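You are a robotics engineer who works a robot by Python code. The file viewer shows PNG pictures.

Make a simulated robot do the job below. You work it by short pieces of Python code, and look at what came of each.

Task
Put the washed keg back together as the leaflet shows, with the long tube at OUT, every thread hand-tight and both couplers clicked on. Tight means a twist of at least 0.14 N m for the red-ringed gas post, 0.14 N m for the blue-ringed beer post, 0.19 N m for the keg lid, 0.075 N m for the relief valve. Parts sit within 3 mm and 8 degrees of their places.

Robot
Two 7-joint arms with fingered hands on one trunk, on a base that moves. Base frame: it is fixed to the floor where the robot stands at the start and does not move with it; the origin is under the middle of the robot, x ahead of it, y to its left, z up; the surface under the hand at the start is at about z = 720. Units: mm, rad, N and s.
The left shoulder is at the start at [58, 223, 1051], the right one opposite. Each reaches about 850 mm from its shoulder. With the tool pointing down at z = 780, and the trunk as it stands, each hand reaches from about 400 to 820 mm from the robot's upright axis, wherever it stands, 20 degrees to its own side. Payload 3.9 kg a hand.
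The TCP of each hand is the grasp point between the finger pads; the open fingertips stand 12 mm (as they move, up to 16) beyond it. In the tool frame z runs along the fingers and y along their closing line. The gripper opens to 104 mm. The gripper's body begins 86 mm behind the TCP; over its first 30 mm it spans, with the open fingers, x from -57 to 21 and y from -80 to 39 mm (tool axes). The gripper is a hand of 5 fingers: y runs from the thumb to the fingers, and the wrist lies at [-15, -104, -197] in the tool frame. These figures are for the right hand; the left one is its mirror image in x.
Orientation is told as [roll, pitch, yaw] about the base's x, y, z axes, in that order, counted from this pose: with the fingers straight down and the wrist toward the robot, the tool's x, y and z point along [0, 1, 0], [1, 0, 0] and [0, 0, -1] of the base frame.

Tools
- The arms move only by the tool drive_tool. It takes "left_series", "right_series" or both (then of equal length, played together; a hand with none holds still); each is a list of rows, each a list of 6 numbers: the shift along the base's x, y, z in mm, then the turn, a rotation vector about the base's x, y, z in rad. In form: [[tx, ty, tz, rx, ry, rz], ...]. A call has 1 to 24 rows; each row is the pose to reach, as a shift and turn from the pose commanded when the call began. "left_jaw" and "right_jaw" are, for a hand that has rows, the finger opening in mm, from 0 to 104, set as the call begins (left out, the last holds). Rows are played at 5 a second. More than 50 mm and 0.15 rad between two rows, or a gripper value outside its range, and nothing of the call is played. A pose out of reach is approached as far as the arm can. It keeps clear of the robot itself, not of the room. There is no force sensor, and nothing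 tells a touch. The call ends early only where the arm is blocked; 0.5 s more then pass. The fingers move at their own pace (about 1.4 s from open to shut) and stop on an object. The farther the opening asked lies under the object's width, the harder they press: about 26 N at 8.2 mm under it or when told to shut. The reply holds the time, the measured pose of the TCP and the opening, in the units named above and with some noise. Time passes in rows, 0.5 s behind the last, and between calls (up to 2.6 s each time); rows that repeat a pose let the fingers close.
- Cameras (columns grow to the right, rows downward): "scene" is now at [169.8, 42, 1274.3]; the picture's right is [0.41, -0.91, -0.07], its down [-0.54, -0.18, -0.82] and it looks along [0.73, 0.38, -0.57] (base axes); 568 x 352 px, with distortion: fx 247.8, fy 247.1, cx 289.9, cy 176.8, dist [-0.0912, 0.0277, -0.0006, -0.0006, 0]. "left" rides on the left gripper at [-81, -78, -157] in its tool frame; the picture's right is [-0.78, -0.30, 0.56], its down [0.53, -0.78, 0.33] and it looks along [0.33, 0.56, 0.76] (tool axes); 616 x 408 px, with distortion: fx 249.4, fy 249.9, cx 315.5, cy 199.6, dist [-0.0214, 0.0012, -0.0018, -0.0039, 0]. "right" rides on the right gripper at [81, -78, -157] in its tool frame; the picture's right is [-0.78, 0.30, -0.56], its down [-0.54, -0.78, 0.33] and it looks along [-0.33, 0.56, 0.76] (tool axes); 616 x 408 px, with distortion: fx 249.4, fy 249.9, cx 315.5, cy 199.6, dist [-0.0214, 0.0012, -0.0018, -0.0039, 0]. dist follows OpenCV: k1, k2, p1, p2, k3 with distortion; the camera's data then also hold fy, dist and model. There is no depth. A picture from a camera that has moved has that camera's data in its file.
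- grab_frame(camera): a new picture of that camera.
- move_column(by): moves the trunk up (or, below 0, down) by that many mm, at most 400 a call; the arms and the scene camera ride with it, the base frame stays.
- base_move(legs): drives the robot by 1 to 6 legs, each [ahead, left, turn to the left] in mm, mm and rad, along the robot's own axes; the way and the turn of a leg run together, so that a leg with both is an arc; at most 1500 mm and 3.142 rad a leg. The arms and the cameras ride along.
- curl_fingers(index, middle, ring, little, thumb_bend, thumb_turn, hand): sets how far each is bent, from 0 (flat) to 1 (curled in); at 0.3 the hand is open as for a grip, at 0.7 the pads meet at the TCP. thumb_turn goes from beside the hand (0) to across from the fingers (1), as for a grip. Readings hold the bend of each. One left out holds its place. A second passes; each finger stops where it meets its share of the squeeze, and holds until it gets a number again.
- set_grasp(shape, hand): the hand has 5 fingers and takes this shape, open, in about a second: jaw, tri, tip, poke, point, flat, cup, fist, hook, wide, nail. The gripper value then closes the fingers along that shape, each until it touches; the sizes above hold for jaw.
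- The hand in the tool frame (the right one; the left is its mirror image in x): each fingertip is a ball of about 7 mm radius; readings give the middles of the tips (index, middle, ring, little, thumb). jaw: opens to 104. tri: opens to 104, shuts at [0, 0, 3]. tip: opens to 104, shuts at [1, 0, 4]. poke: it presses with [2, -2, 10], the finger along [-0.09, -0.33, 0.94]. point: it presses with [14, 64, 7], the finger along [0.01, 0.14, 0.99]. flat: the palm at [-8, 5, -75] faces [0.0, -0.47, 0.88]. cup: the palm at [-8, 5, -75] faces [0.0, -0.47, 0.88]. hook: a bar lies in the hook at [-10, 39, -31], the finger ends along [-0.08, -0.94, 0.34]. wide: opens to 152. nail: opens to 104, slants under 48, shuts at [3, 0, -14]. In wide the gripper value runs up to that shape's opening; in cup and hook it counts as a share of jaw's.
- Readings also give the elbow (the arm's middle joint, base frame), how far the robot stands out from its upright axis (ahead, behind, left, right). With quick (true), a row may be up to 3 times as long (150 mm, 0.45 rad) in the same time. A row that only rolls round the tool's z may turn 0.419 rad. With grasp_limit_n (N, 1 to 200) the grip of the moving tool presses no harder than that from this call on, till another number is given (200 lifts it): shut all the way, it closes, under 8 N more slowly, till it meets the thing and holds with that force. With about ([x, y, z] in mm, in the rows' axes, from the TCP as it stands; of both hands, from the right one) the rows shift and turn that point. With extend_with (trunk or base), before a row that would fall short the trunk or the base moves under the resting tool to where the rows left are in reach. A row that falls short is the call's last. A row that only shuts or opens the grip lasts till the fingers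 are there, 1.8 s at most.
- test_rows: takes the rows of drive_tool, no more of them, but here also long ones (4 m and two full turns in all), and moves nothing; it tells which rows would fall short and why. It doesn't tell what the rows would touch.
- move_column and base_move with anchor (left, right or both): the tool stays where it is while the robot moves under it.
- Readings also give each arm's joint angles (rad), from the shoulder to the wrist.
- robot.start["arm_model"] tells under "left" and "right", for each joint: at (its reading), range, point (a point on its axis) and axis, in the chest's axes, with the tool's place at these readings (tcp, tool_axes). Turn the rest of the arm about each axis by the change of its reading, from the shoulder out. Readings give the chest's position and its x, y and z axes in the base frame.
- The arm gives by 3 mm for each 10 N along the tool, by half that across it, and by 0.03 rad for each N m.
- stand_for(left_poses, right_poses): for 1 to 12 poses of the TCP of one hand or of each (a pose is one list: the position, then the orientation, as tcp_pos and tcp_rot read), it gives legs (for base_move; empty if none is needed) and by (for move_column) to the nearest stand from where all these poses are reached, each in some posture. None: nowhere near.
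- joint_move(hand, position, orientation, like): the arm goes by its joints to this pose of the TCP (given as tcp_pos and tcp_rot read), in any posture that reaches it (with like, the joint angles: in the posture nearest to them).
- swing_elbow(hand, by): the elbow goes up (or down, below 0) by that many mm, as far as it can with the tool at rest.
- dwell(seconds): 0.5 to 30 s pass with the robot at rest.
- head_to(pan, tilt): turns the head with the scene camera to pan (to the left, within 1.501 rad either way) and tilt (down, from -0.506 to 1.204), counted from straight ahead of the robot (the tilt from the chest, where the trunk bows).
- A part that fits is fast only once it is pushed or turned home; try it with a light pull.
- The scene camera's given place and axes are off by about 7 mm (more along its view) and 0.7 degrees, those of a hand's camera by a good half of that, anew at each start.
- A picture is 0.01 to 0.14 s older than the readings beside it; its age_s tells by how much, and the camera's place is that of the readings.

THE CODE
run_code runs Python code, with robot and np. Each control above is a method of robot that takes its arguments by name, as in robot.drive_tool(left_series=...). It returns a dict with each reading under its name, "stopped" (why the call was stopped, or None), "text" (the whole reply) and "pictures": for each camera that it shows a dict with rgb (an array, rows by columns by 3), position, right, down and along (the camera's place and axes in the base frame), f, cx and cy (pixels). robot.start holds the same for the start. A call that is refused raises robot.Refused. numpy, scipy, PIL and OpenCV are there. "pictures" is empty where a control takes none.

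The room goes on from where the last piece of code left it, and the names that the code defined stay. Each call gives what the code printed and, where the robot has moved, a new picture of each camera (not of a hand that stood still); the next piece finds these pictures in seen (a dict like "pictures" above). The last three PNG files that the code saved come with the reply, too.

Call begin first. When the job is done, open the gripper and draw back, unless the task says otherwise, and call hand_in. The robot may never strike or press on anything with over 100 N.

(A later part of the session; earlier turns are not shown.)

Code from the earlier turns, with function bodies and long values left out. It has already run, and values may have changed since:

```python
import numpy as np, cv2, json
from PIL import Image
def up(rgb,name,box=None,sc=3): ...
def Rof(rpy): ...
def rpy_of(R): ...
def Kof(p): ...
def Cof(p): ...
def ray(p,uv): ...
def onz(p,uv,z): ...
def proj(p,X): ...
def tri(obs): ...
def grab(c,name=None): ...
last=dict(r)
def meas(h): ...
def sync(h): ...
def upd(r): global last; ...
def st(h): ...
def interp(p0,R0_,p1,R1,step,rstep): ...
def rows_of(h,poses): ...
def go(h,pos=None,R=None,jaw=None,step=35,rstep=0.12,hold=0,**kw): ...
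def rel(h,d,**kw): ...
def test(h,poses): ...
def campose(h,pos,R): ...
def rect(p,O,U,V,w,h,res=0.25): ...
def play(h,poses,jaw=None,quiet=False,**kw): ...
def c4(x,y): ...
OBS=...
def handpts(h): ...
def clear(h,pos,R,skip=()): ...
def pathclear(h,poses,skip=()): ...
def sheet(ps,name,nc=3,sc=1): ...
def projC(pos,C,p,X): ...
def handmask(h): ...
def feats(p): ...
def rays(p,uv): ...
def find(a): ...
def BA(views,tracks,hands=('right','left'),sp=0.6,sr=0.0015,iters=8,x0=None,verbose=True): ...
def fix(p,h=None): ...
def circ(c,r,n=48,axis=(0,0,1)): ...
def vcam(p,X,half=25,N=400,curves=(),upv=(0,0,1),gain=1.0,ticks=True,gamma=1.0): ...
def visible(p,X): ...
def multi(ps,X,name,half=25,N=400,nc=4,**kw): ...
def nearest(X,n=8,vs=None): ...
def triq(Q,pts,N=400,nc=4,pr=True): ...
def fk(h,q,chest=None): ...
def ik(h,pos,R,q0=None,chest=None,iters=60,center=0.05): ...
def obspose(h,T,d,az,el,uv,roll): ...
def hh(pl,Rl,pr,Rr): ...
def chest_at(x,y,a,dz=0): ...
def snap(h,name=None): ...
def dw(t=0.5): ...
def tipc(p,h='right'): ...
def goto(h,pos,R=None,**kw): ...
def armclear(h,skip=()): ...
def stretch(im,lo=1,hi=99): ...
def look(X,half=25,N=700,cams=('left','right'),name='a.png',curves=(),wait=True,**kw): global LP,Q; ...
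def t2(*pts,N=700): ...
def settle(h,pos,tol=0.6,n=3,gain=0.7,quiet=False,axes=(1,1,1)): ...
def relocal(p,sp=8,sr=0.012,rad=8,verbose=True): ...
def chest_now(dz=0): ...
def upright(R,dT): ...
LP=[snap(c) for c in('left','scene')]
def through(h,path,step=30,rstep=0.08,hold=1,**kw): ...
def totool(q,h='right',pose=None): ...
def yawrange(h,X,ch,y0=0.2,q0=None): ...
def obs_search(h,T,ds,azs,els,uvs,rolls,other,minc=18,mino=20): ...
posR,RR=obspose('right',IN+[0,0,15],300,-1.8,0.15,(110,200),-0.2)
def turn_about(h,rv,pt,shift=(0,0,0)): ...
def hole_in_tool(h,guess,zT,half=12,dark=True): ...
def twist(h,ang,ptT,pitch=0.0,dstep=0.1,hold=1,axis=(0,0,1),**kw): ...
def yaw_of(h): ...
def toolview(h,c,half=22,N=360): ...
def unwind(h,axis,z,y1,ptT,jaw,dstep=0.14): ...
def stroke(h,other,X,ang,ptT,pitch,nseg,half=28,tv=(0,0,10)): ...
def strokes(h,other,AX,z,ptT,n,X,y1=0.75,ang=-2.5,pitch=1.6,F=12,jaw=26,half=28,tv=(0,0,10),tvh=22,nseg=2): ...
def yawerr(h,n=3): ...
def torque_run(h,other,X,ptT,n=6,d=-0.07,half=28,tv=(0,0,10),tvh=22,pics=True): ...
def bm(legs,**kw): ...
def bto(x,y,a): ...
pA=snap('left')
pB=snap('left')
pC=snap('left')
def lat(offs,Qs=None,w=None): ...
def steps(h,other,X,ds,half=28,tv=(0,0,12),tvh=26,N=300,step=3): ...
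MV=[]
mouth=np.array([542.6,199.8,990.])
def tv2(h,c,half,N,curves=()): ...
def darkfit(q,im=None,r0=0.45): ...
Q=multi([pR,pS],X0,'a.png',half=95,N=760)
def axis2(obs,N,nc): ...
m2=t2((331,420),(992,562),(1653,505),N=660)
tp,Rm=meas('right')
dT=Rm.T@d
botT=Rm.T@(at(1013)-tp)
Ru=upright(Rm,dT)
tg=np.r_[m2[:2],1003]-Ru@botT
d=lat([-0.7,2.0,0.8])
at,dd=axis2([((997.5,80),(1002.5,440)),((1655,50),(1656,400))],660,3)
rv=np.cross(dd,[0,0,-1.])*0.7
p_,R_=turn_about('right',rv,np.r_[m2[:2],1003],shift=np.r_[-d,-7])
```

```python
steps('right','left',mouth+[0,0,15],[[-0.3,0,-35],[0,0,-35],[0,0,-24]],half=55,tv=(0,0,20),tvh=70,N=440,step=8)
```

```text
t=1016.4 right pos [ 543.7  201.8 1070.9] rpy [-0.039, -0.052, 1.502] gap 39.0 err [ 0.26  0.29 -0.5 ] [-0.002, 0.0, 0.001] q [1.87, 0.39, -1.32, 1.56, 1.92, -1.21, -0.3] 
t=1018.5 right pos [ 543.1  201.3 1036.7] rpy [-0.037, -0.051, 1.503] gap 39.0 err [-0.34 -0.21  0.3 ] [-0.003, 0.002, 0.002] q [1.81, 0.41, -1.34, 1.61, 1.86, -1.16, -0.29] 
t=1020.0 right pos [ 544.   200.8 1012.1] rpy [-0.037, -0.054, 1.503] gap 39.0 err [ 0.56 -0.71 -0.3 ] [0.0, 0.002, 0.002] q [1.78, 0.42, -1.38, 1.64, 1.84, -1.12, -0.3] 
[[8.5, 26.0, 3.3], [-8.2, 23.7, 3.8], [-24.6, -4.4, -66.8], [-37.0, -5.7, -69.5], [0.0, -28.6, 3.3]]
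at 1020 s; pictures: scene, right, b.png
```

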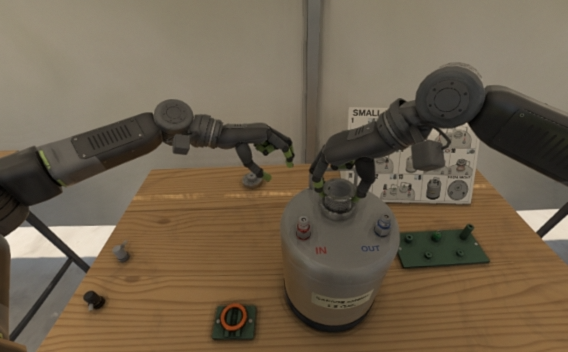

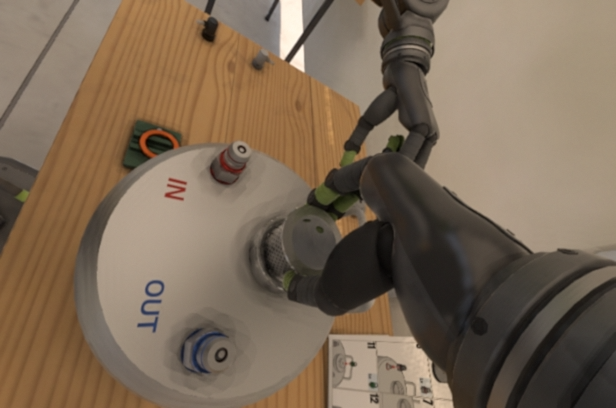

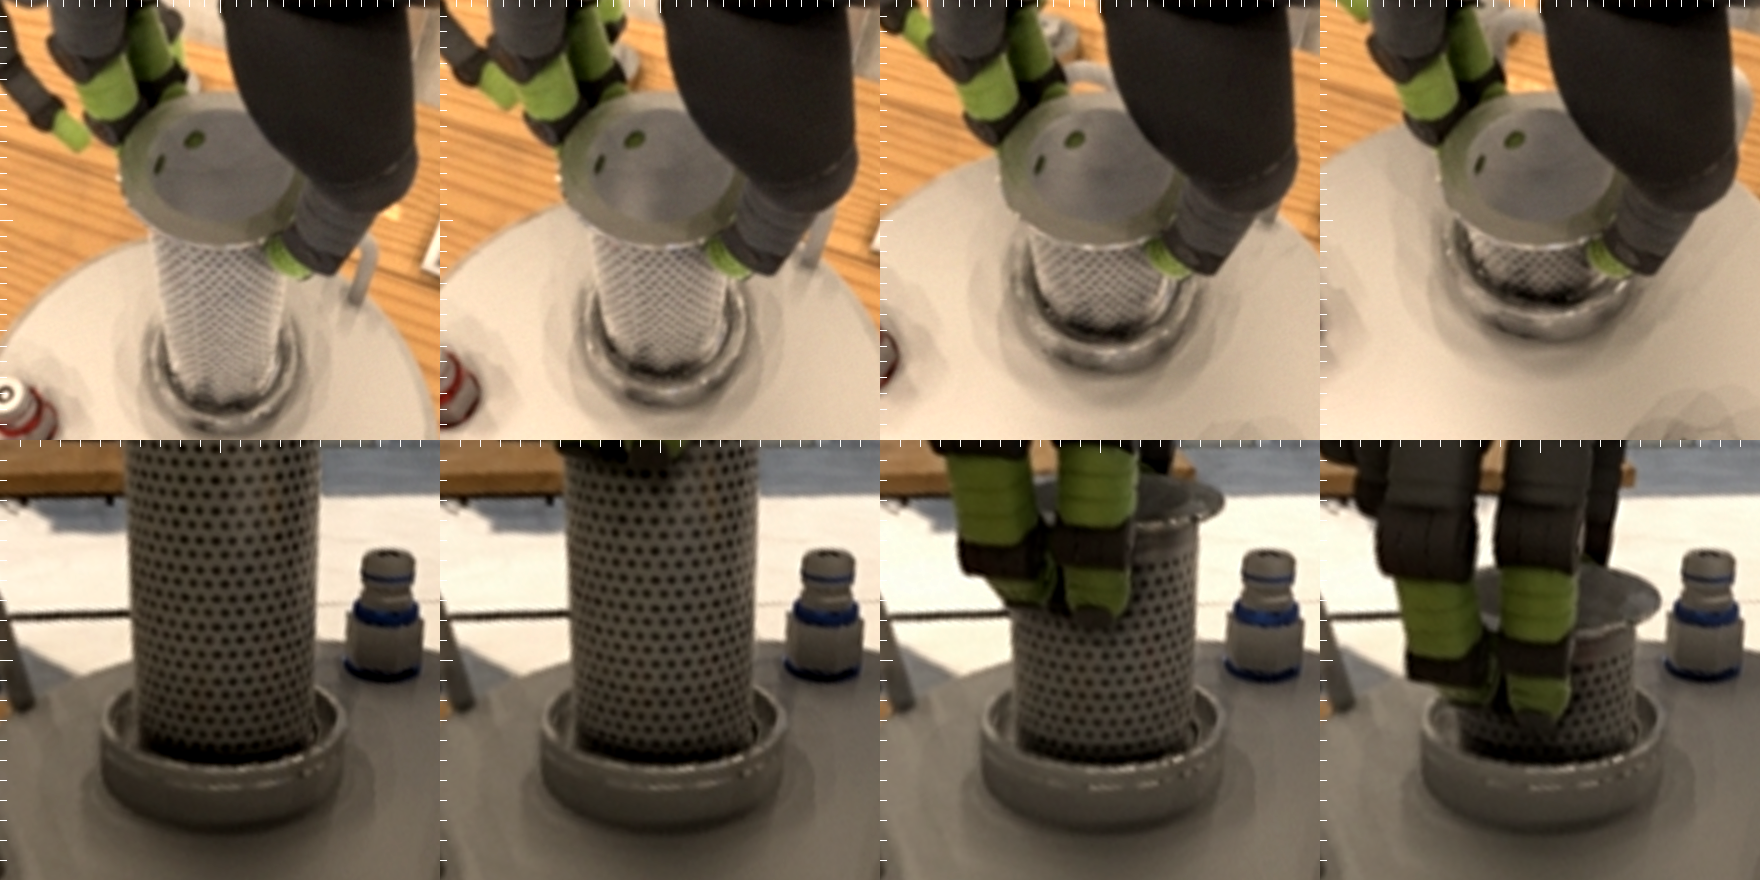

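```python
rel('right',[0,0,-7],step=3,hold=1)
a=[];b=[]
def grabs(h,o,X,half=55,tv=(0,0,20),tvh=70,N=360):
    dw(); a.append(stretch(toolview(h,tv,tvh,N)[0]));b.append(stretch(vcam(snap(o),X,half,N)[0]))
grabs('right','left',mouth+[0,0,15])
for j,dz in [(46,0),(50,-2),(54,-2)]:
    rel('right',[0,0,dz],jaw=j,hold=3); grabs('right','left',mouth+[0,0,15])
sheet(a+b,'b.png',len(a))
```

```text
t=1021.5 right pos [ 543.1  201.8 1004.1] rpy [-0.038, -0.051, 1.505] gap 39.1 err [-0.34  0.29 -1.3 ] [-0.003, 0.001, 0.004] q [1.77, 0.43, -1.38, 1.65, 1.83, -1.11, -0.3] 
t=1023.6 right pos [ 543.5  201.6 1003.7] rpy [-0.037, -0.054, 1.503] gap 47.1 err [ 0.06  0.09 -1.7 ] [0.0, 0.002, 0.002] q [1.76, 0.43, -1.38, 1.65, 1.83, -1.11, -0.3] 
t=1025.4 right pos [ 544.1  201.  1002.2] rpy [-0.039, -0.05, 1.503] gap 49.8 err [ 0.66 -0.51 -1.2 ] [-0.004, 0.0, 0.002] q [1.76, 0.43, -1.38, 1.65, 1.82, -1.1, -0.3] 
t=1027.3 right pos [ 544.6  200.9 1001.2] rpy [-0.037, -0.05, 1.504] gap 56.5 err [ 1.16 -0.61 -0.2 ] [-0.004, 0.002, 0.003] q [1.76, 0.43, -1.38, 1.65, 1.82, -1.1, -0.3]
at 1028 s; pictures: scene, right, b.png
```

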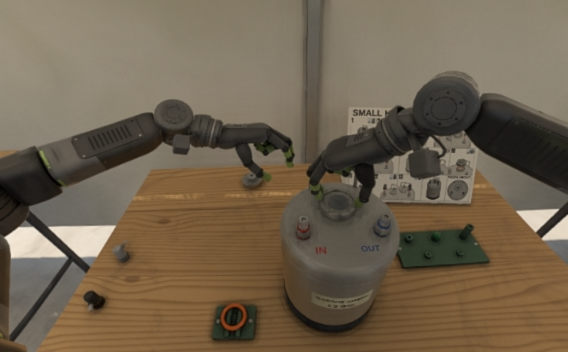

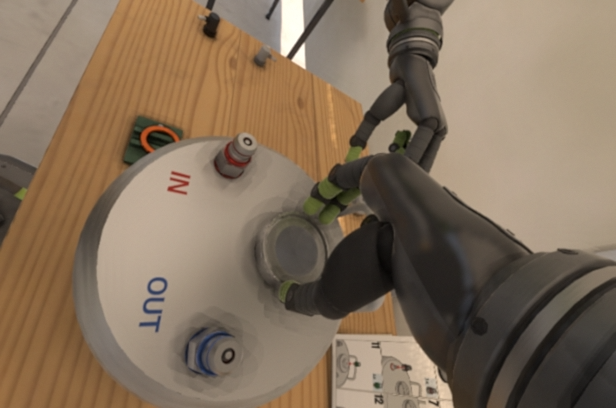

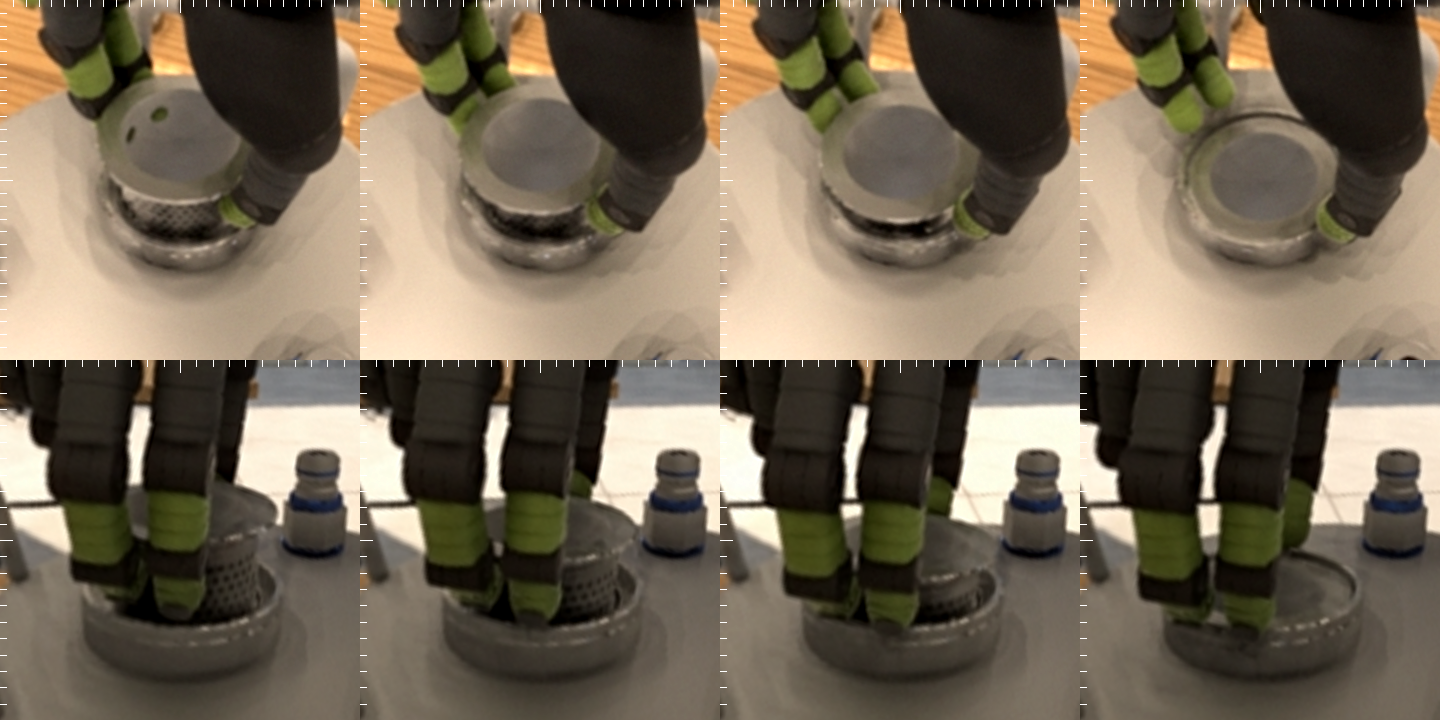

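```python
rel('right',[0,0,25],step=8,quiet=True); go('right',[540,170,1075],[0,0,1.4],hold=1)
look(mouth,42,600,cams=('right','left','scene'),curves=[circ(mouth,31.3)])
b=[stretch(vcam(p,[365,372,742],55,500)[0]) for p in (pA,pB,pC,MV[3],LP[0],LP[2])]; sheet(b,'b.png',3)
```

```text
t=1030.1 right pos [ 543.   169.3 1074.2] rpy [-0.001, -0.001, 1.401] gap 53.5 err [ 3.  -0.7 -0.8] [0.001, -0.001, 0.001] q [1.92, 0.46, -1.34, 1.6, 1.92, -1.26, -0.2]
at 1031 s; pictures: scene, right, a.png, b.png
```

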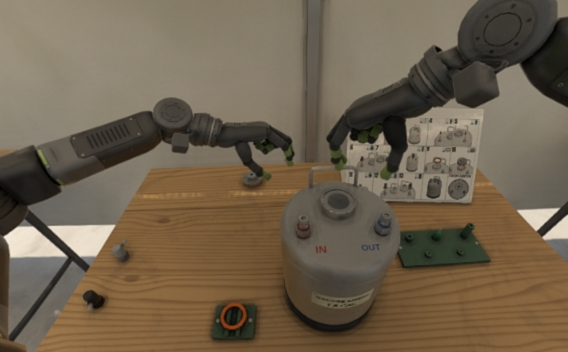

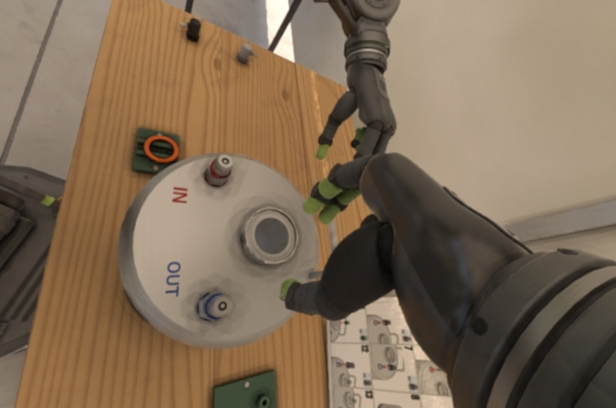

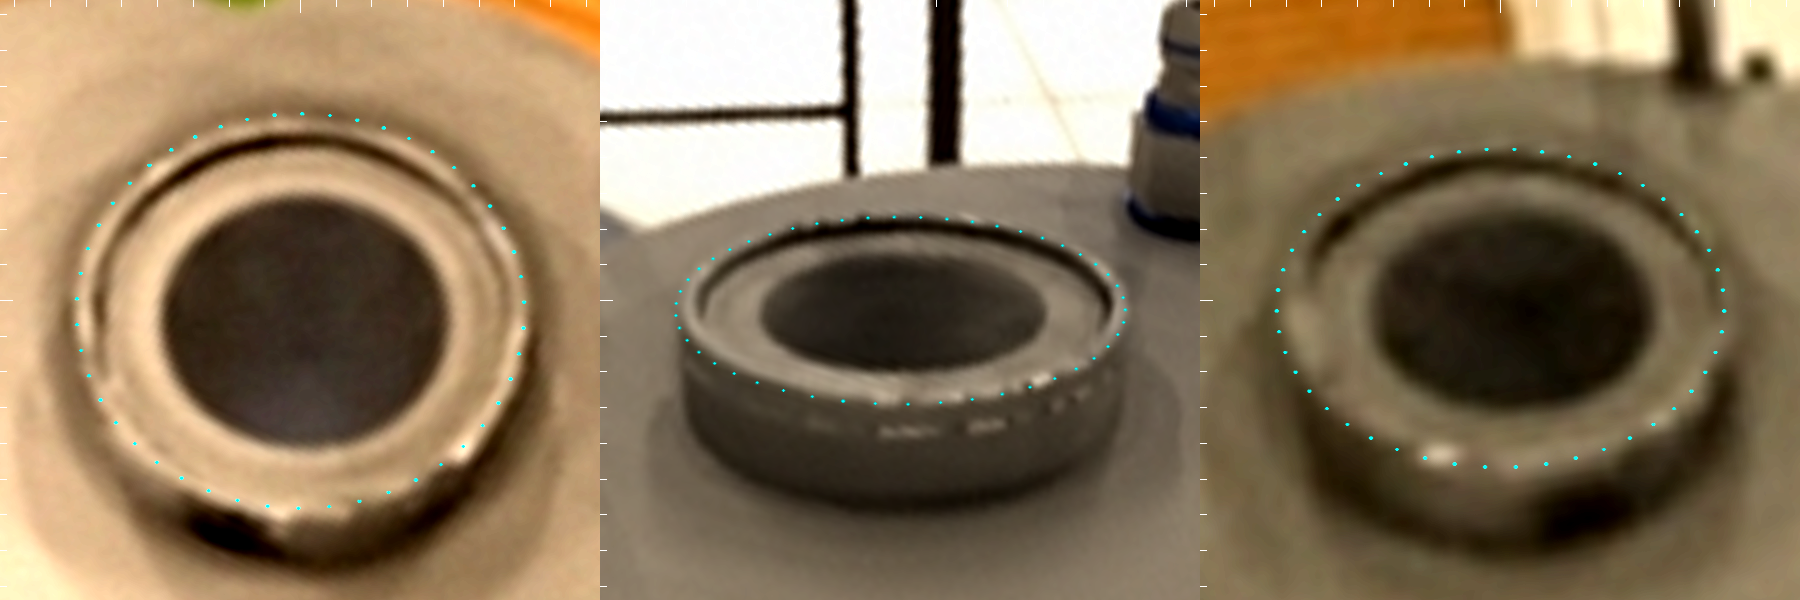

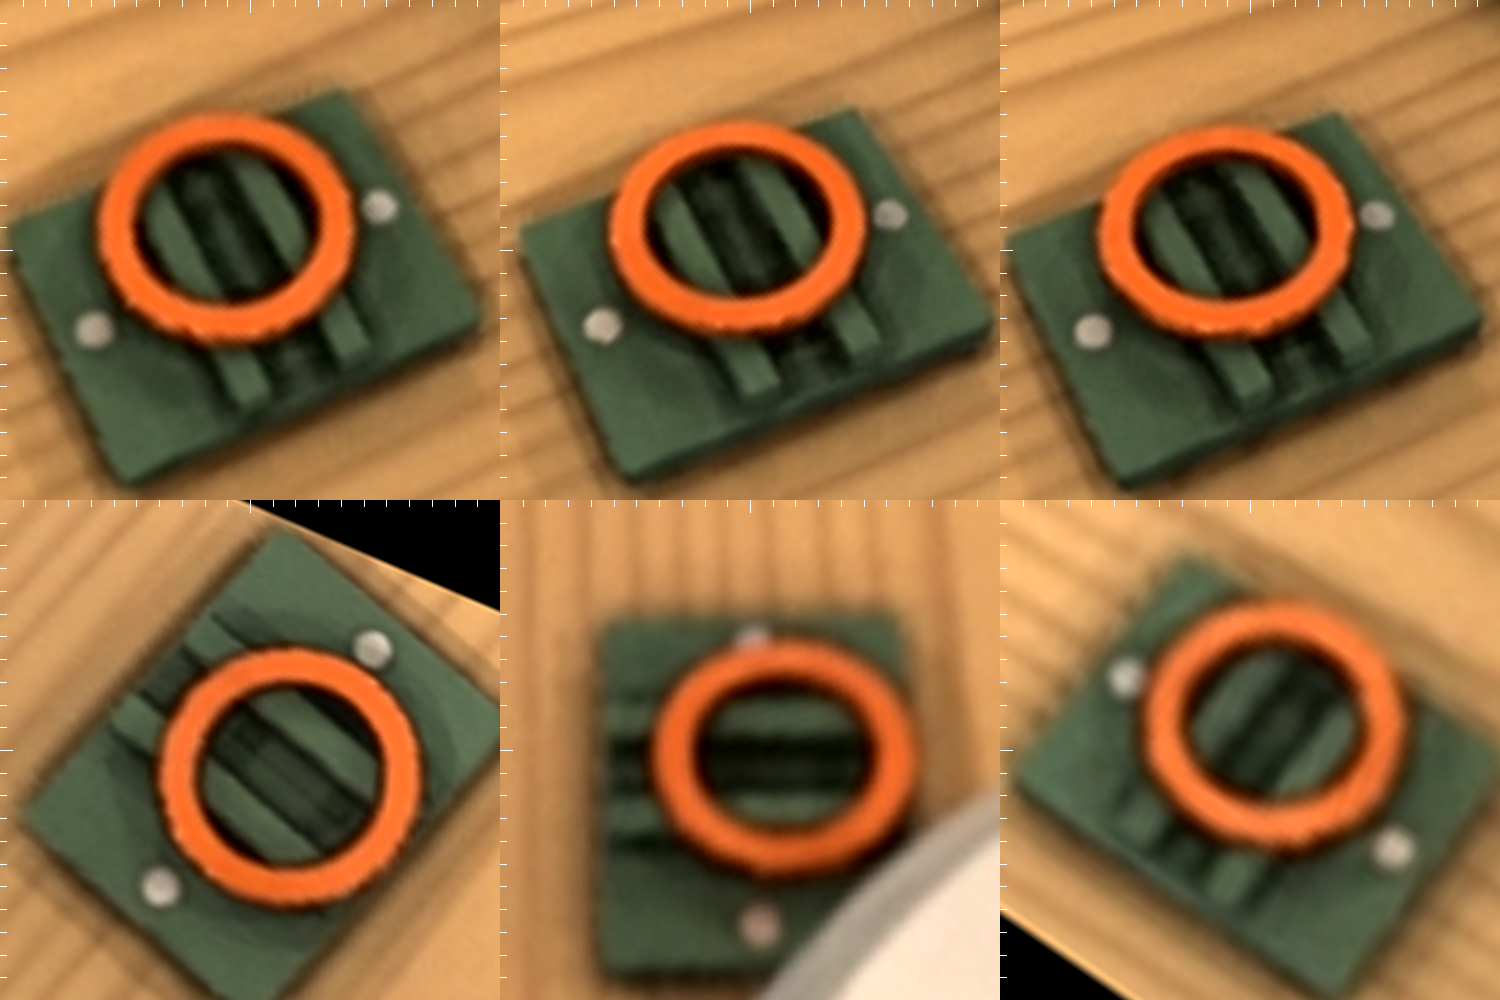

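```python
RV=[pA,pB,pC,MV[3],LP[0],LP[2]]
Q=[vcam(p,[365,372,742],55,500)[1] for p in RV]
ring=triq(Q,[(227,225),(737,226),(1225,229),(290,776),(785,755),(1274,724)],N=500,nc=3)
s1=triq(Q,[(94,329),(602,325),(1093,331),(372,649),(752,640),(1127,677)],N=500,nc=3)
s2=triq(Q,[(380,206),(890,214),(1377,214),(160,887),(760,925),(1393,848)],N=500,nc=3)
r1_=triq(Q,[(252,394),(760,385),(1252,390),(203,640)],N=500,nc=3)
print(np.arctan2(*(s1-s2)[[1,0]]))
cv_=[circ(ring,28.2),circ(ring,20.3),circ(ring-[0,0,4],28.2)]
sheet([stretch(vcam(p,ring,36,560,curves=cv_)[0]) for p in RV],'b.png',3)
```

```text
[373.46 375.58 738.99] [0.54 1.59 0.95 1.52 1.46 0.71]
[356.   407.48 730.03] [0.69 1.56 0.82 1.52 1.71 0.4 ]
[379.4  338.89 729.7 ] [0.93 1.64 0.98 1.39 1.74 0.51]
[335.86 375.02 732.28] [0.81 2.24 0.59 1.37]
1.8995217346950903
at 1031 s; pictures: b.png
```

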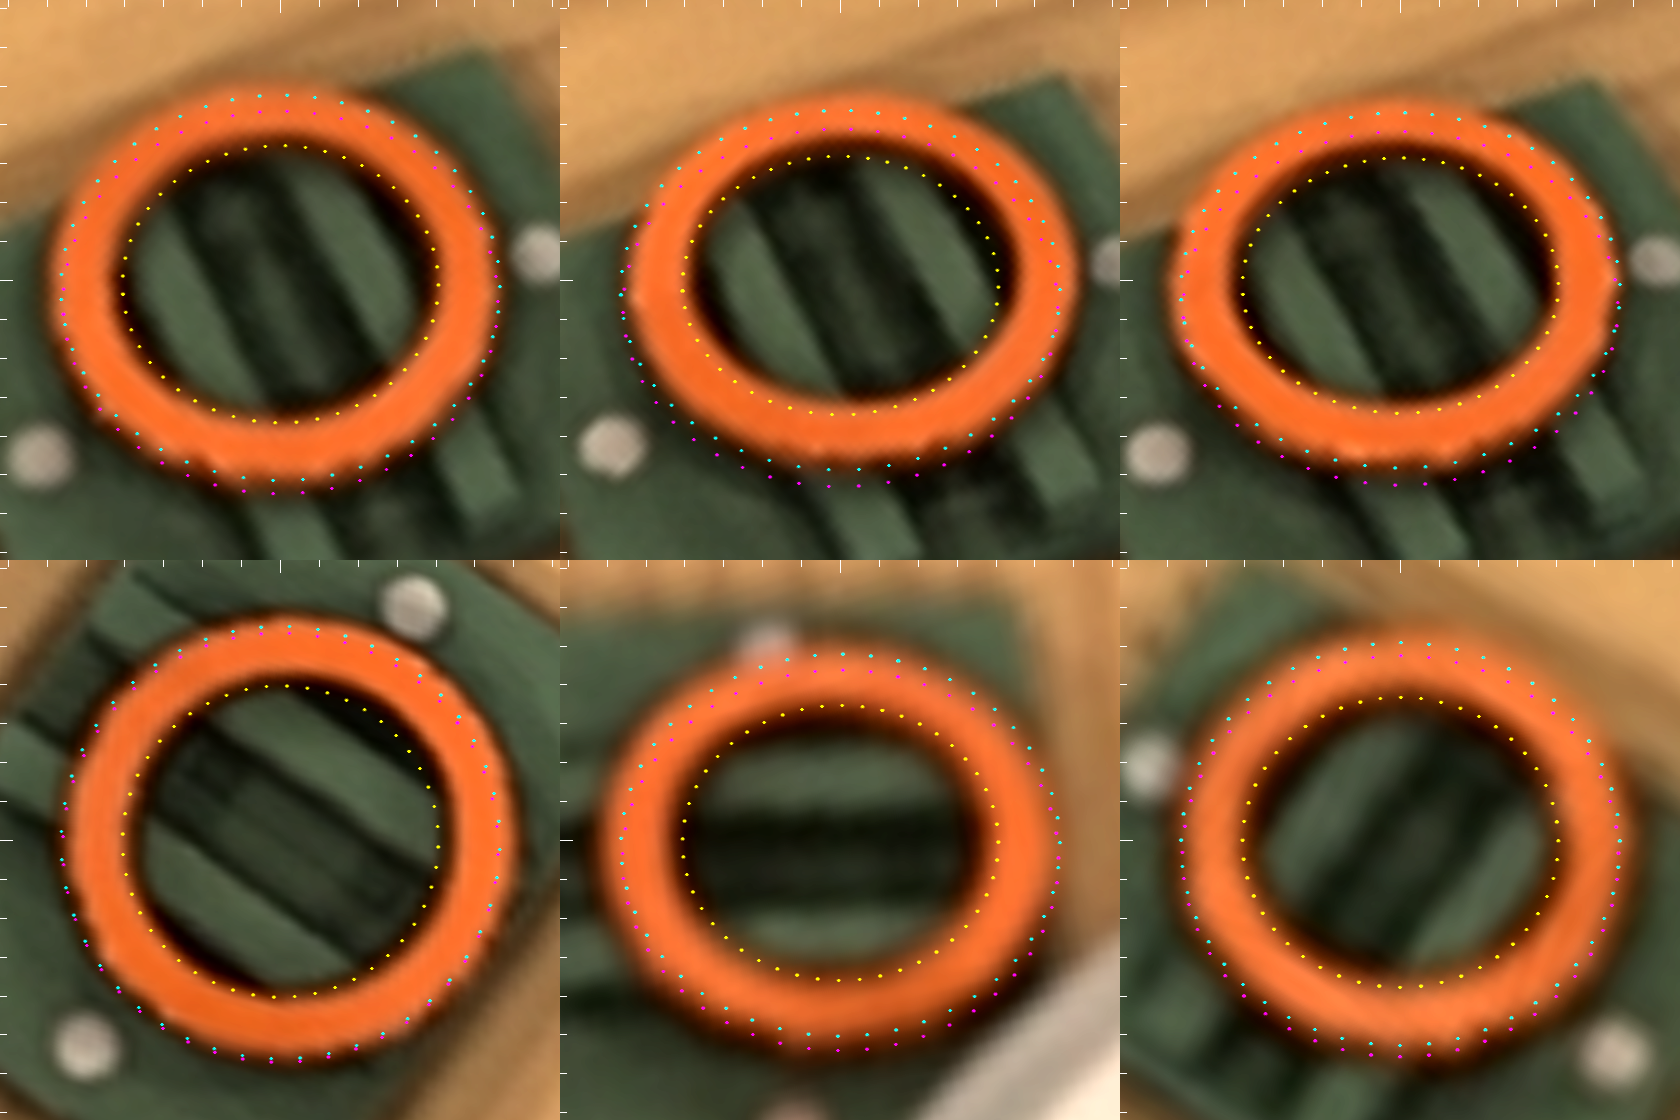

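```python
cp0=np.array(last['chest position']); cA0=np.array(last['chest axes']).T; q0=[2.3,0.9,-1.7,2.0,1.7,-1.1,0.0]
for d in ([0,0,0],[-40,-50,0],[-85,-100,0]):
  for y in (-0.7,-1.0,-1.24,-1.6):
    o=[]
    for P_ in ([373,375,741],[373,375,850],[380,390,950],[420,380,1060]):
        q,e,mg,eb=ik('left',P_,[0,0,y],q0=q0,chest=(cp0+d,cA0)); o.append((round(e),round(float(mg),2)))
    print(d,y,o,q, clear('left',[373,375,741],[0,0,y],skip=('ring',)))
oth=[(np.r_[mouth[:2],z_],Rof([0,0,y_])) for z_ in (1000,1060) for y_ in (0.6,0,-0.6,-1.2,-1.8)]
for dl in ([75,-45,0],[75,-70,0],[100,-90,0]):
    p=posR+dl; print(p,clear('right',p,RR),min(hh(a_,b_,p,RR) for a_,b_ in oth))
ov=obs_search('right',mouth+[0,0,8],[230,270],[-1.3,-1.55],[0.2],[(186,130),(166,250),(316,100)],[-0.9,-0.3,0.3,0.9],oth,minc=25,mino=30)
```

```text
[0, 0, 0] -0.7 [(0, 0.06), (87, 0.0), (49, 0.0), (0, 0.19)] [ 1.87  1.34 -1.11  2.32  1.84 -1.4   0.37] (7.0, 'table')
[0, 0, 0] -1.0 [(0, 0.14), (8, 0.0), (0, 0.03), (0, 0.29)] [ 1.79  1.33 -1.07  2.23  2.   -1.38  0.  ] (7.0, 'table')
[0, 0, 0] -1.24 [(0, 0.22), (0, 0.07), (0, 0.12), (0, 0.37)] [ 1.75  1.29 -1.05  2.14  2.11 -1.42 -0.26] (7.0, 'table')
[0, 0, 0] -1.6 [(0, 0.33), (0, 0.2), (0, 0.24), (0, 0.47)] [ 1.72  1.21 -1.06  2.02  2.25 -1.54 -0.62] (7.0, 'table')
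[-40, -50, 0] -0.7 [(0, 0.22), (0, 0.08), (0, 0.13), (0, 0.37)] [ 1.81  1.39 -1.11  2.14  1.84 -1.4   0.14] (7.0, 'table')
[-40, -50, 0] -1.0 [(0, 0.32), (0, 0.19), (0, 0.24), (0, 0.48)] [ 1.76  1.36 -1.09  2.04  2.01 -1.42 -0.22] (7.0, 'table')
[-40, -50, 0] -1.24 [(0, 0.41), (0, 0.28), (0, 0.33), (0, 0.52)] [ 1.74  1.31 -1.09  1.95  2.12 -1.49 -0.47] (7.0, 'table')
[-40, -50, 0] -1.6 [(0, 0.52), (0, 0.4), (0, 0.45), (0, 0.38)] [ 1.77  1.22 -1.15  1.82  2.25 -1.63 -0.81] (7.0, 'table')
[-85, -100, 0] -0.7 [(0, 0.43), (0, 0.31), (0, 0.36), (0, 0.59)] [ 1.78  1.37 -1.14  1.92  1.84 -1.41 -0.08] (7.0, 'table')
[-85, -100, 0] -1.0 [(0, 0.55), (0, 0.43), (0, 0.48), (0, 0.53)] [ 1.75  1.32 -1.13  1.8   2.   -1.48 -0.42] (7.0, 'table')
[-85, -100, 0] -1.24 [(0, 0.64), (0, 0.52), (0, 0.58), (0, 0.44)] [ 1.76  1.27 -1.15  1.7   2.1  -1.57 -0.67] (7.0, 'table')
[-85, -100, 0] -1.6 [(0, 0.77), (0, 0.65), (0, 0.5), (0, 0.28)] [ 1.83  1.17 -1.26  1.55  2.23 -1.72 -1.01] (7.0, 'table')
[ 619.7    31.29 1073.95] (90.4, 'keg') 53.696709543669584
[ 619.7     6.29 1073.95] (111.5, 'keg') 69.71096021806757
[ 644.7   -13.71 1073.95] (141.3, 'keg') 100.57068590744586
0 230 -1.3 0.2 (186, 130) 0.3 [661.55 145.98 959.08] [ 0.36 -0.7   1.34] (27.0, 'handle3') 37 [ 1.17  0.22 -0.51  0.94  1.91 -1.43 -0.95] 0.58 [ 412.95 -131.23  956.16]
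1 270 -1.3 0.2 (186, 130) -0.3 [ 681.45  124.46 1031.87] [-0.44 -0.8   2.02] (47.7, 'handle3') 35 [ 1.27  0.22 -0.4   0.89  1.97 -1.54 -1.47] 0.47 [ 425.53 -131.36  985.9 ]
2 270 -1.3 0.2 (186, 130) 0.3 [672.04 108.21 967.03] [ 0.36 -0.7   1.34] (41.4, 'handle3') 55 [ 1.22  0.26 -0.49  0.85  1.93 -1.51 -1.  ] 0.5 [ 416.86 -143.13  970.9 ]
3 270 -1.3 0.2 (186, 130) 0.9 [627.88  86.25 920.94] [ 0.88 -0.31  0.96] (35.9, 'handle3') 69 [ 1.11  0.38 -0.59  1.01  1.95 -1.49 -0.42] 0.52 [ 391.36 -178.61  943.12]
4 270 -1.3 0.2 (166, 250) 0.3 [ 659.97  131.7  1037.37] [ 0.67 -1.07  1.15] (44.2, 'keg') 43 [ 1.15  0.1  -0.18  0.83  2.02 -1.55 -0.97] 0.45 [414.36 -98.99 948.5 ]
5 270 -1.3 0.2 (166, 250) 0.9 [657.53 119.28 981.57] [ 1.18 -0.58  0.64] (27.6, 'keg') 65 [ 0.97  0.2  -0.24  1.06  1.91 -1.35 -0.38] 0.61 [ 379.54 -130.34  901.42]
6 270 -1.55 0.2 (186, 130) -0.3 [ 658.5    92.45 1031.87] [-0.44 -0.8   1.77] (52.8, 'handle3') 30 [ 1.04  0.38 -0.34  1.38  1.87 -1.27 -1.21] 0.74 [ 380.04 -185.14  929.22]
7 270 -1.55 0.2 (186, 130) 0.3 [645.36  79.03 967.03] [ 0.36 -0.7   1.09] (49.4, 'handle3') 51 [ 0.97  0.45 -0.42  1.36  1.85 -1.23 -0.71] 0.77 [ 361.35 -204.06  916.35]
8 270 -1.55 0.2 (186, 130) 0.9 [597.13  68.69 920.94] [ 0.88 -0.31  0.71] (33.2, 'keg') 66 [ 0.87  0.57 -0.51  1.48  1.87 -1.2  -0.15] 0.81 [ 328.37 -237.59  904.54]
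9 270 -1.55 0.2 (166, 250) 0.3 [ 639.47  104.78 1037.37] [ 0.67 -1.07  0.9 ] (35.9, 'keg') 39 [ 0.89  0.2  -0.12  1.33  1.94 -1.28 -0.78] 0.61 [ 362.36 -132.69  881.4 ]
at 1031 s; pictures: none, as the robot has not moved
```

```python
posRM,RRM=ov[7]
pr_=[([620,45,1065],[0.15,-0.3,1.2]),(posRM+[0,-15,30],RRM),(posRM,RRM)]
print(pathclear('right',pr_)); r=test('right',pr_)
if 'every row' in r['text']: through('right',pr_)
OBS['ring']=(369,374,50,741)
ovl=obs_search('left',ring,[200],[0.9,1.3,1.7],[0.25,0.4],[(430,130),(450,250),(380,330),(460,340)],[-0.6,0,0.6,1.2],[meas('right')],minc=22,mino=35)
```

```text
[(42.7, 'handle3'), (63.0, 'handle3'), (49.4, 'handle3')]
every row is in reach
right fingertips at the last pose, as now bent (base frame): [[650.0, 106.0, 988.0], [665.0, 102.0, 984.0], [669.0, 29.0, 995.0], [679.0, 22.0, 996.0], [634.0, 57.0, 942.0]]
t=1033.6 right pos [645.4  77.6 965.5] rpy [0.366, -0.697, 1.093] gap 53.5 err [ 0.04 -1.43 -1.53] [0.001, 0.001, 0.004] q [1.22, 0.7, -1.0, 1.36, 2.37, -0.93, -0.92] 
0 200 0.9 0.25 (430, 130) 1.2 [434.13 350.04 836.13] [ 1.26 -0.25 -3.09] (33.5, 'table') 317 [ 0.55  0.73 -0.43  1.44  2.31 -2.01 -2.75] 0.0 [245.83 590.16 882.41]
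1 200 0.9 0.4 (430, 130) 1.2 [424.98 338.51 837.69] [ 1.15 -0.15 -3.07] (34.1, 'keg') 310 [ 0.55  0.8  -0.46  1.6   2.24 -1.9  -2.72] 0.1 [239.43 604.94 894.19]
2 200 1.3 0.25 (430, 130) 1.2 [439.29 375.68 836.13] [ 1.26 -0.25 -2.69] (33.5, 'table') 349 [ 0.2   0.68  0.04  1.63  2.2  -1.82 -2.61] 0.19 [166.39 583.92 848.51]
3 200 1.3 0.25 (450, 250) 0.6 [413.12 373.09 825.14] [ 0.93 -0.81 -2.8 ] (33.5, 'table') 342 [ 0.44  0.76 -0.39  1.37  2.47 -1.97 -2.2 ] 0.04 [220.68 596.35 875.86]
4 200 1.3 0.25 (450, 250) 1.2 [361.76 385.36 832.62] [ 1.22 -0.29 -3.11] (33.5, 'table') 383 [ 0.3   0.89 -0.32  1.63  2.37 -2.01 -2.76] 0.0 [183.19 627.62 896.32]
5 200 1.3 0.4 (430, 130) 1.2 [435.35 361.5  837.69] [ 1.15 -0.15 -2.67] (58.5, 'keg') 340 [ 0.2   0.75 -0.01  1.77  2.13 -1.72 -2.57] 0.29 [164.22 600.66 862.88]
6 200 1.3 0.4 (450, 250) 0.6 [409.65 360.59 825.39] [ 0.77 -0.72 -2.69] (42.6, 'ring') 332 [ 0.46  0.82 -0.43  1.51  2.4  -1.85 -2.15] 0.15 [218.7  610.48 889.71]
7 200 1.3 0.4 (450, 250) 1.2 [358.   371.81 832.51] [ 1.08 -0.24 -3.08] (61.9, 'table') 377 [ 0.33  0.95 -0.36  1.76  2.31 -1.9  -2.68] 0.1 [185.32 639.12 912.05]
8 200 1.3 0.4 (460, 340) 0 [418.51 361.33 839.48] [ 0.19 -1.2  -2.2 ] (31.3, 'table') 300 [ 0.44  0.63 -0.32  1.29  2.53 -1.97 -1.61] 0.04 [229.92 564.34 852.28]
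9 200 1.3 0.4 (460, 340) 0.6 [358.77 373.72 849.04] [ 0.91 -0.79 -3.06] (53.7, 'ring') 375 [ 0.56  0.9  -0.67  1.54  2.58 -2.01 -2.25] 0.0 [229.69 626.02 914.31]
10 200 1.3 0.4 (460, 340) 1.2 [307.4  398.41 825.27] [ 1.03 -0.25  2.92] (57.7, 'ring') 387 [ 0.52  1.1  -0.71  1.8   2.32 -1.99 -2.87] 0.01 [201.81 662.38 957.79]
11 200 1.7 0.25 (450, 250) 0.6 [410.96 388.73 825.14] [ 0.93 -0.81 -2.4 ] (33.5, 'table') 350 [ 0.07  0.65  0.12  1.6   2.34 -1.77 -2.08] 0.24 [132.2  576.25 838.87]
12 200 1.7 0.25 (450, 250) 1.2 [358.88 380.03 832.62] [ 1.22 -0.29 -2.71] (33.5, 'table') 399 [-0.09  0.72  0.18  1.85  2.26 -1.82 -2.6 ] 0.19 [ 94.2  597.   857.59]
13 200 1.7 0.25 (460, 340) 0.6 [358.52 384.52 848.65] [ 1.12 -0.83 -2.81] (33.5, 'table') 389 [ 0.08  0.73 -0.03  1.62  2.52 -1.92 -2.17] 0.08 [137.3  596.35 855.77]
14 200 1.7 0.25 (460, 340) 1.2 [302.07 383.62 823.65] [ 1.19 -0.25 -3.  ] (33.5, 'table') 427 [-0.09  0.9   0.    1.88  2.3  -1.91 -2.76] 0.09 [101.96 633.49 895.67]
15 200 1.7 0.4 (430, 130) 0.6 [472.64 411.69 790.28] [ 0.68 -0.48 -1.88] (30.2, 'table') 324 [-0.01  0.74  0.15  1.77  2.01 -1.35 -1.98] 0.65 [114.96 600.36 859.11]
16 200 1.7 0.4 (430, 130) 1.2 [435.95 386.71 837.69] [ 1.15 -0.15 -2.27] (56.9, 'keg') 336 [-0.21  0.9   0.19  1.98  2.2  -1.24 -2.59] 0.41 [ 79.64 636.52 903.13]
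17 200 1.7 0.4 (450, 250) 0.6 [412.63 375.87 825.39] [ 0.77 -0.72 -2.29] (42.7, 'ring') 333 [ 0.07  0.72  0.07  1.71  2.27 -1.66 -2.01] 0.35 [133.   593.66 853.16]
18 200 1.7 0.4 (450, 250) 1.2 [360.69 366.08 832.51] [ 1.08 -0.24 -2.68] (61.9, 'table') 389 [-0.08  0.84  0.1   1.95  2.21 -1.68 -2.52] 0.32 [101.93 621.46 881.42]
19 200 1.7 0.4 (460, 340) 0 [420.5  380.   839.48] [ 0.19 -1.2  -1.8 ] (31.3, 'table') 318 [ 0.13  0.54  0.13  1.5   2.39 -1.77 -1.55] 0.24 [150.45 546.53 819.88]
20 200 1.7 0.4 (460, 340) 0.6 [360.65 368.15 849.04] [ 0.91 -0.79 -2.66] (53.7, 'ring') 370 [ 0.1   0.79 -0.07  1.72  2.45 -1.82 -2.09] 0.19 [140.87 608.55 867.57]
21 200 1.7 0.4 (460, 340) 1.2 [303.72 370.89 825.27] [ 1.03 -0.25 -2.96] (57.7, 'ring') 419 [-0.04  1.03 -0.11  1.98  2.28 -1.76 -2.68] 0.25 [118.07 656.45 927.26]
at 1034 s; pictures: scene, right
```

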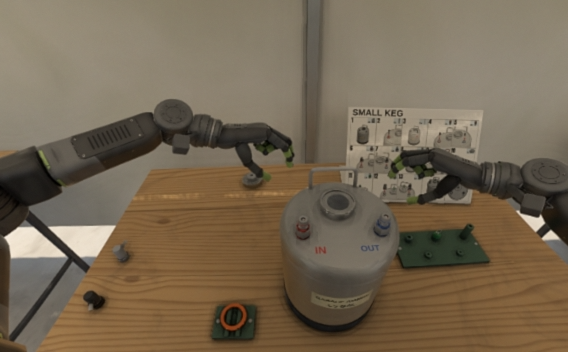

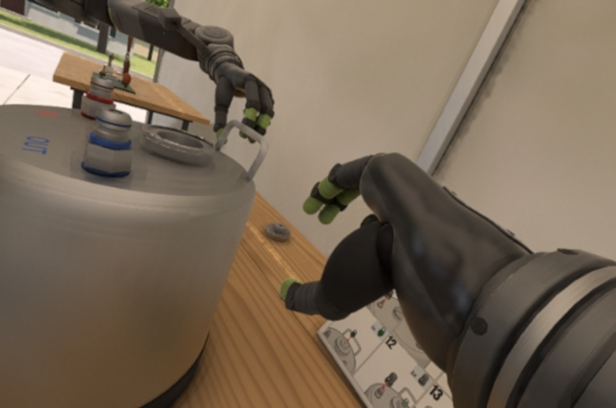

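```python
ovl=obs_search('left',ring,[210],[1.5,1.9,2.3],[0.5,0.6],[(430,130),(450,250),(380,330)],[-0.3,0.2,0.6],[meas('right')],minc=25,mino=35)
```

```text
0 210 1.5 0.5 (430, 130) 0.6 [478.08 394.8  797.12] [ 0.64 -0.39 -2.06] (36.4, 'keg') 306 [ 0.2   0.89 -0.11  1.73  2.06 -1.39 -2.02] 0.62 [161.87 629.28 893.16]
1 210 1.5 0.5 (450, 250) 0.2 [441.22 376.54 810.35] [ 0.26 -0.84 -1.95] (33.5, 'table') 304 [ 0.28  0.75 -0.15  1.52  2.27 -1.67 -1.72] 0.34 [184.39 599.22 865.95]
2 210 1.5 0.5 (450, 250) 0.6 [411.92 368.25 829.28] [ 0.67 -0.65 -2.43] (49.2, 'ring') 327 [ 0.27  0.85 -0.2   1.67  2.31 -1.7  -2.03] 0.31 [178.26 620.22 886.18]
3 210 1.5 0.6 (430, 130) 0.6 [477.66 388.88 799.48] [ 0.59 -0.3  -2.05] (27.2, 'keg') 300 [ 0.27  1.03 -0.28  1.81  2.08 -1.24 -1.99] 0.7 [169.83 655.25 931.78]
4 210 1.5 0.6 (450, 250) 0.6 [411.29 359.29 828.37] [ 0.59 -0.58 -2.38] (44.8, 'keg') 320 [ 0.31  0.91 -0.28  1.74  2.27 -1.62 -1.99] 0.39 [183.23 631.73 901.5 ]
5 210 1.9 0.5 (450, 250) 0.2 [435.5  402.85 810.35] [ 0.26 -0.84 -1.55] (33.5, 'table') 327 [-0.07  0.64  0.26  1.76  2.15 -1.45 -1.61] 0.56 [ 95.66 576.02 839.92]
6 210 1.9 0.5 (450, 250) 0.6 [411.74 383.81 829.28] [ 0.67 -0.65 -2.03] (49.1, 'ring') 331 [-0.11  0.76  0.2   1.89  2.21 -1.44 -1.93] 0.56 [ 91.23 606.78 867.22]
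7 210 1.9 0.6 (430, 130) 0.6 [464.26 428.41 799.48] [ 0.59 -0.3  -1.65] (49.3, 'table') 329 [ 0.61  1.55 -1.07  2.02  2.76 -0.51 -2.41] 0.1 [ 143.12  704.32 1082.96]
8 210 1.9 0.6 (450, 250) 0.2 [437.81 396.08 810.57] [ 0.22 -0.74 -1.52] (37.6, 'table') 319 [-0.08  0.73  0.2   1.82  2.12 -1.35 -1.56] 0.66 [ 97.64 597.58 857.73]
9 210 1.9 0.6 (450, 250) 0.6 [414.64 375.3  828.37] [ 0.59 -0.58 -1.98] (43.6, 'keg') 319 [-0.11  0.92  0.09  1.94  2.23 -1.29 -1.91] 0.57 [101.   638.87 902.73]
10 210 2.3 0.6 (430, 130) 0.6 [436.52 459.59 799.48] [ 0.59 -0.3  -1.25] (49.3, 'table') 367 [ 1.99  1.86 -2.48  2.25  2.22 -0.19 -1.86] 0.08 [  49.83  694.65 1059.31]
at 1034 s; pictures: none, as the robot has not moved
```

```python
p8,R8=ovl[8]
pl_=[([560,420,980],[-0.1,-0.5,-1.2]),([455,420,880],[0.15,-0.65,-1.5]),(p8,R8)]
print(pathclear('left',pl_)); r=test('left',pl_)
if 'every row' in r['text']:
    through('left',pl_); dw(); pD=snap('left'); print(armclear('left'))
    Q=multi([pD],ring,'a.png',half=55,N=900,curves=[circ(ring,28.4),circ(ring,21),s1[None],s2[None]])
    Image.fromarray(stretch(vcam(pD,ring,55,900,gamma=0.6)[0])).save('b.png')
```

```text
[(30.2, 'handle1'), (62.2, 'keg'), (37.6, 'table')]
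every row is in reach
left fingertips at the last pose, as now bent (base frame): [[432.0, 373.0, 824.0], [450.0, 377.0, 827.0], [449.0, 443.0, 849.0], [458.0, 451.0, 855.0], [439.0, 416.0, 789.0]]
t=1037.1 left pos [439.9 398.5 810. ] rpy [0.222, -0.74, -1.527] gap 39.6 err [ 2.09  2.42 -0.57] [0.002, 0.0, -0.003] q [0.06, 1.31, -0.43, 1.82, 2.81, -0.95, -2.09] 
(105, 'grey')
at 1038 s; pictures: scene, left, a.png, b.png
```

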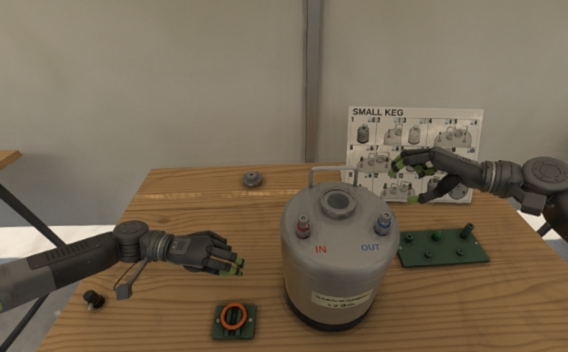

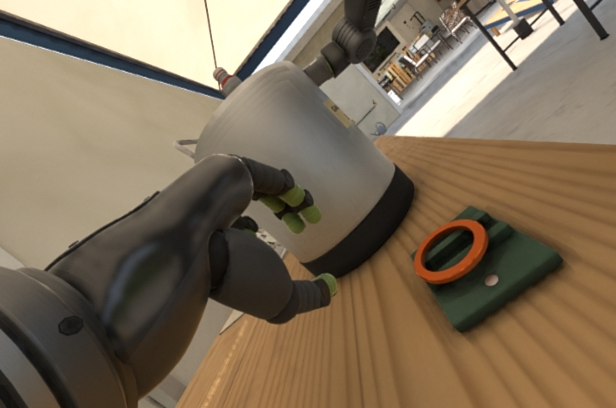

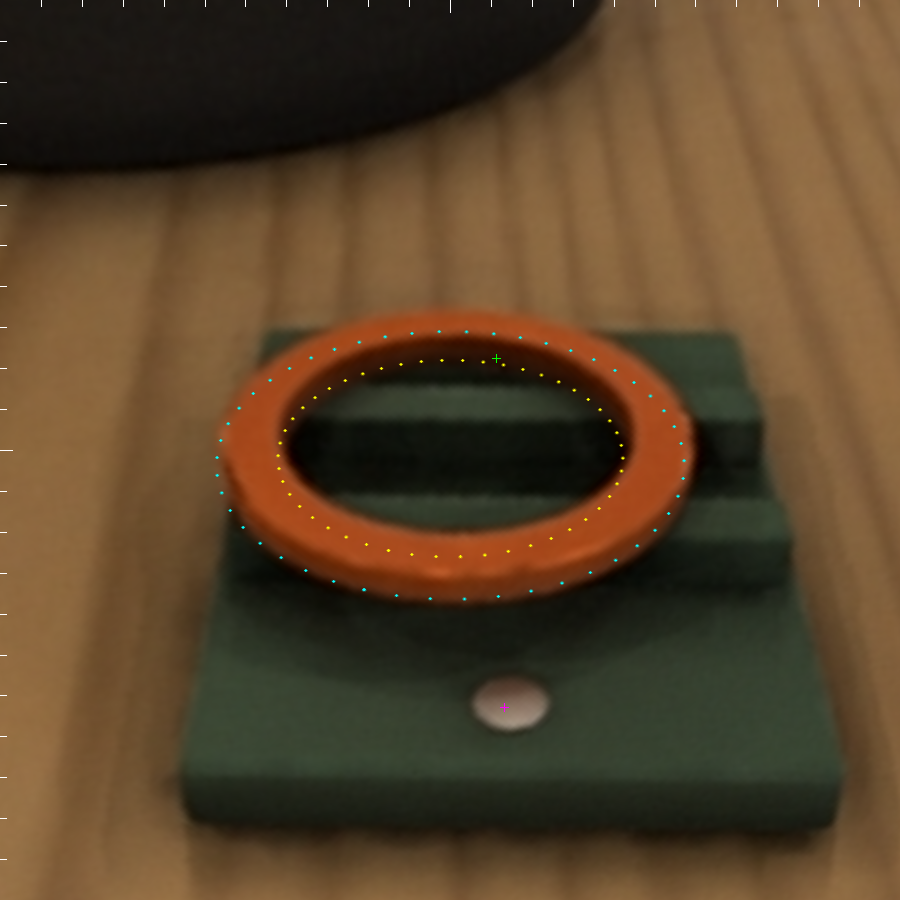

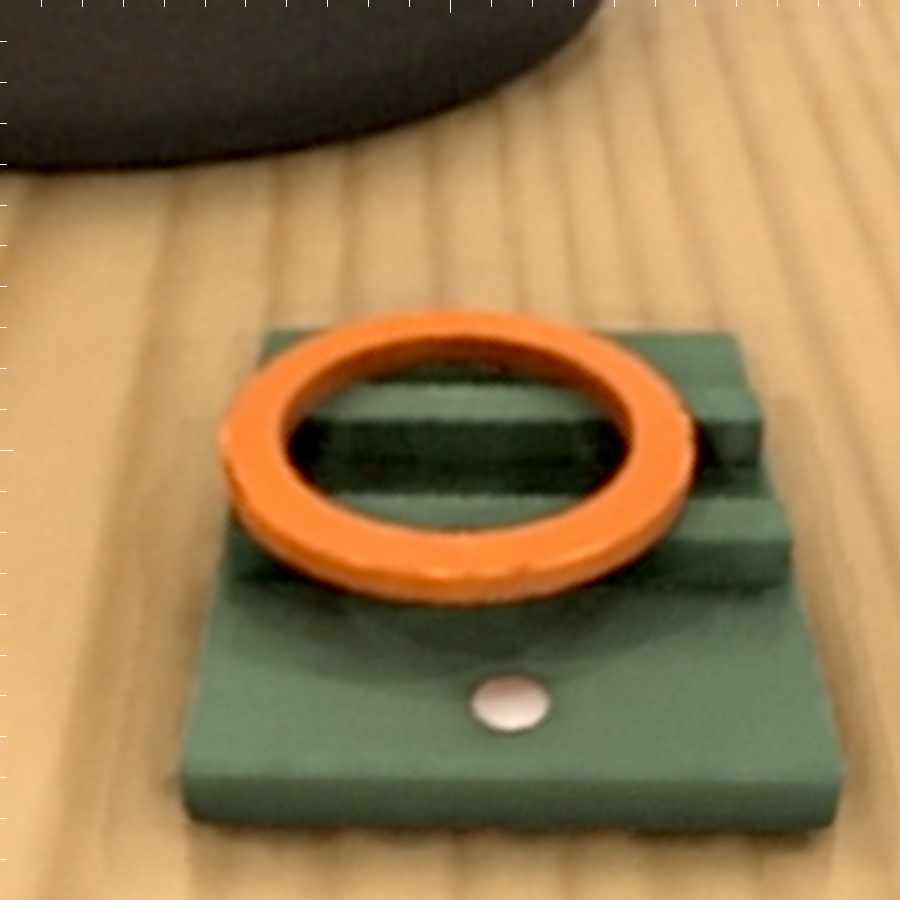

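```python
qD=Q[0]
Rg=Rof([0,0,-1.55])
through('left',[([420,385,835],[0.1,-0.35,-1.55]),([373.5,375.6,800],Rg)]); go('left',jaw=74,hold=3); dw()
pE=snap('left'); 
Q=multi([pD,pE,snap('scene')],[373.5,375.6,741.5],'a.png',half=38,N=600,curves=[circ([373.5,375.6,741.5],28.4),circ([373.5,375.6,741.5],21)]); print(last['left_fingertips'])
```

```text
t=1040.9 left pos [375.1 377.1 799.4] rpy [0.003, 0.0, -1.549] gap 39.6 err [ 1.6  1.5 -0.6] [0.0, -0.003, 0.001] q [0.48, 1.34, -0.65, 2.28, 1.7, -1.04, -0.86] 
t=1042.4 left pos [375.  376.9 799.4] rpy [0.003, 0.0, -1.549] gap 74.1 err [ 1.5  1.3 -0.6] [0.0, -0.003, 0.001] q [0.48, 1.34, -0.65, 2.28, 1.7, -1.04, -0.86] 
[[-8.1, 44.1, 4.3], [8.9, 43.9, 3.8], [24.9, -6.9, -55.0], [36.2, -8.7, -61.8], [-0.1, -44.8, 2.1]]
at 1043 s; pictures: scene, left, a.png
```

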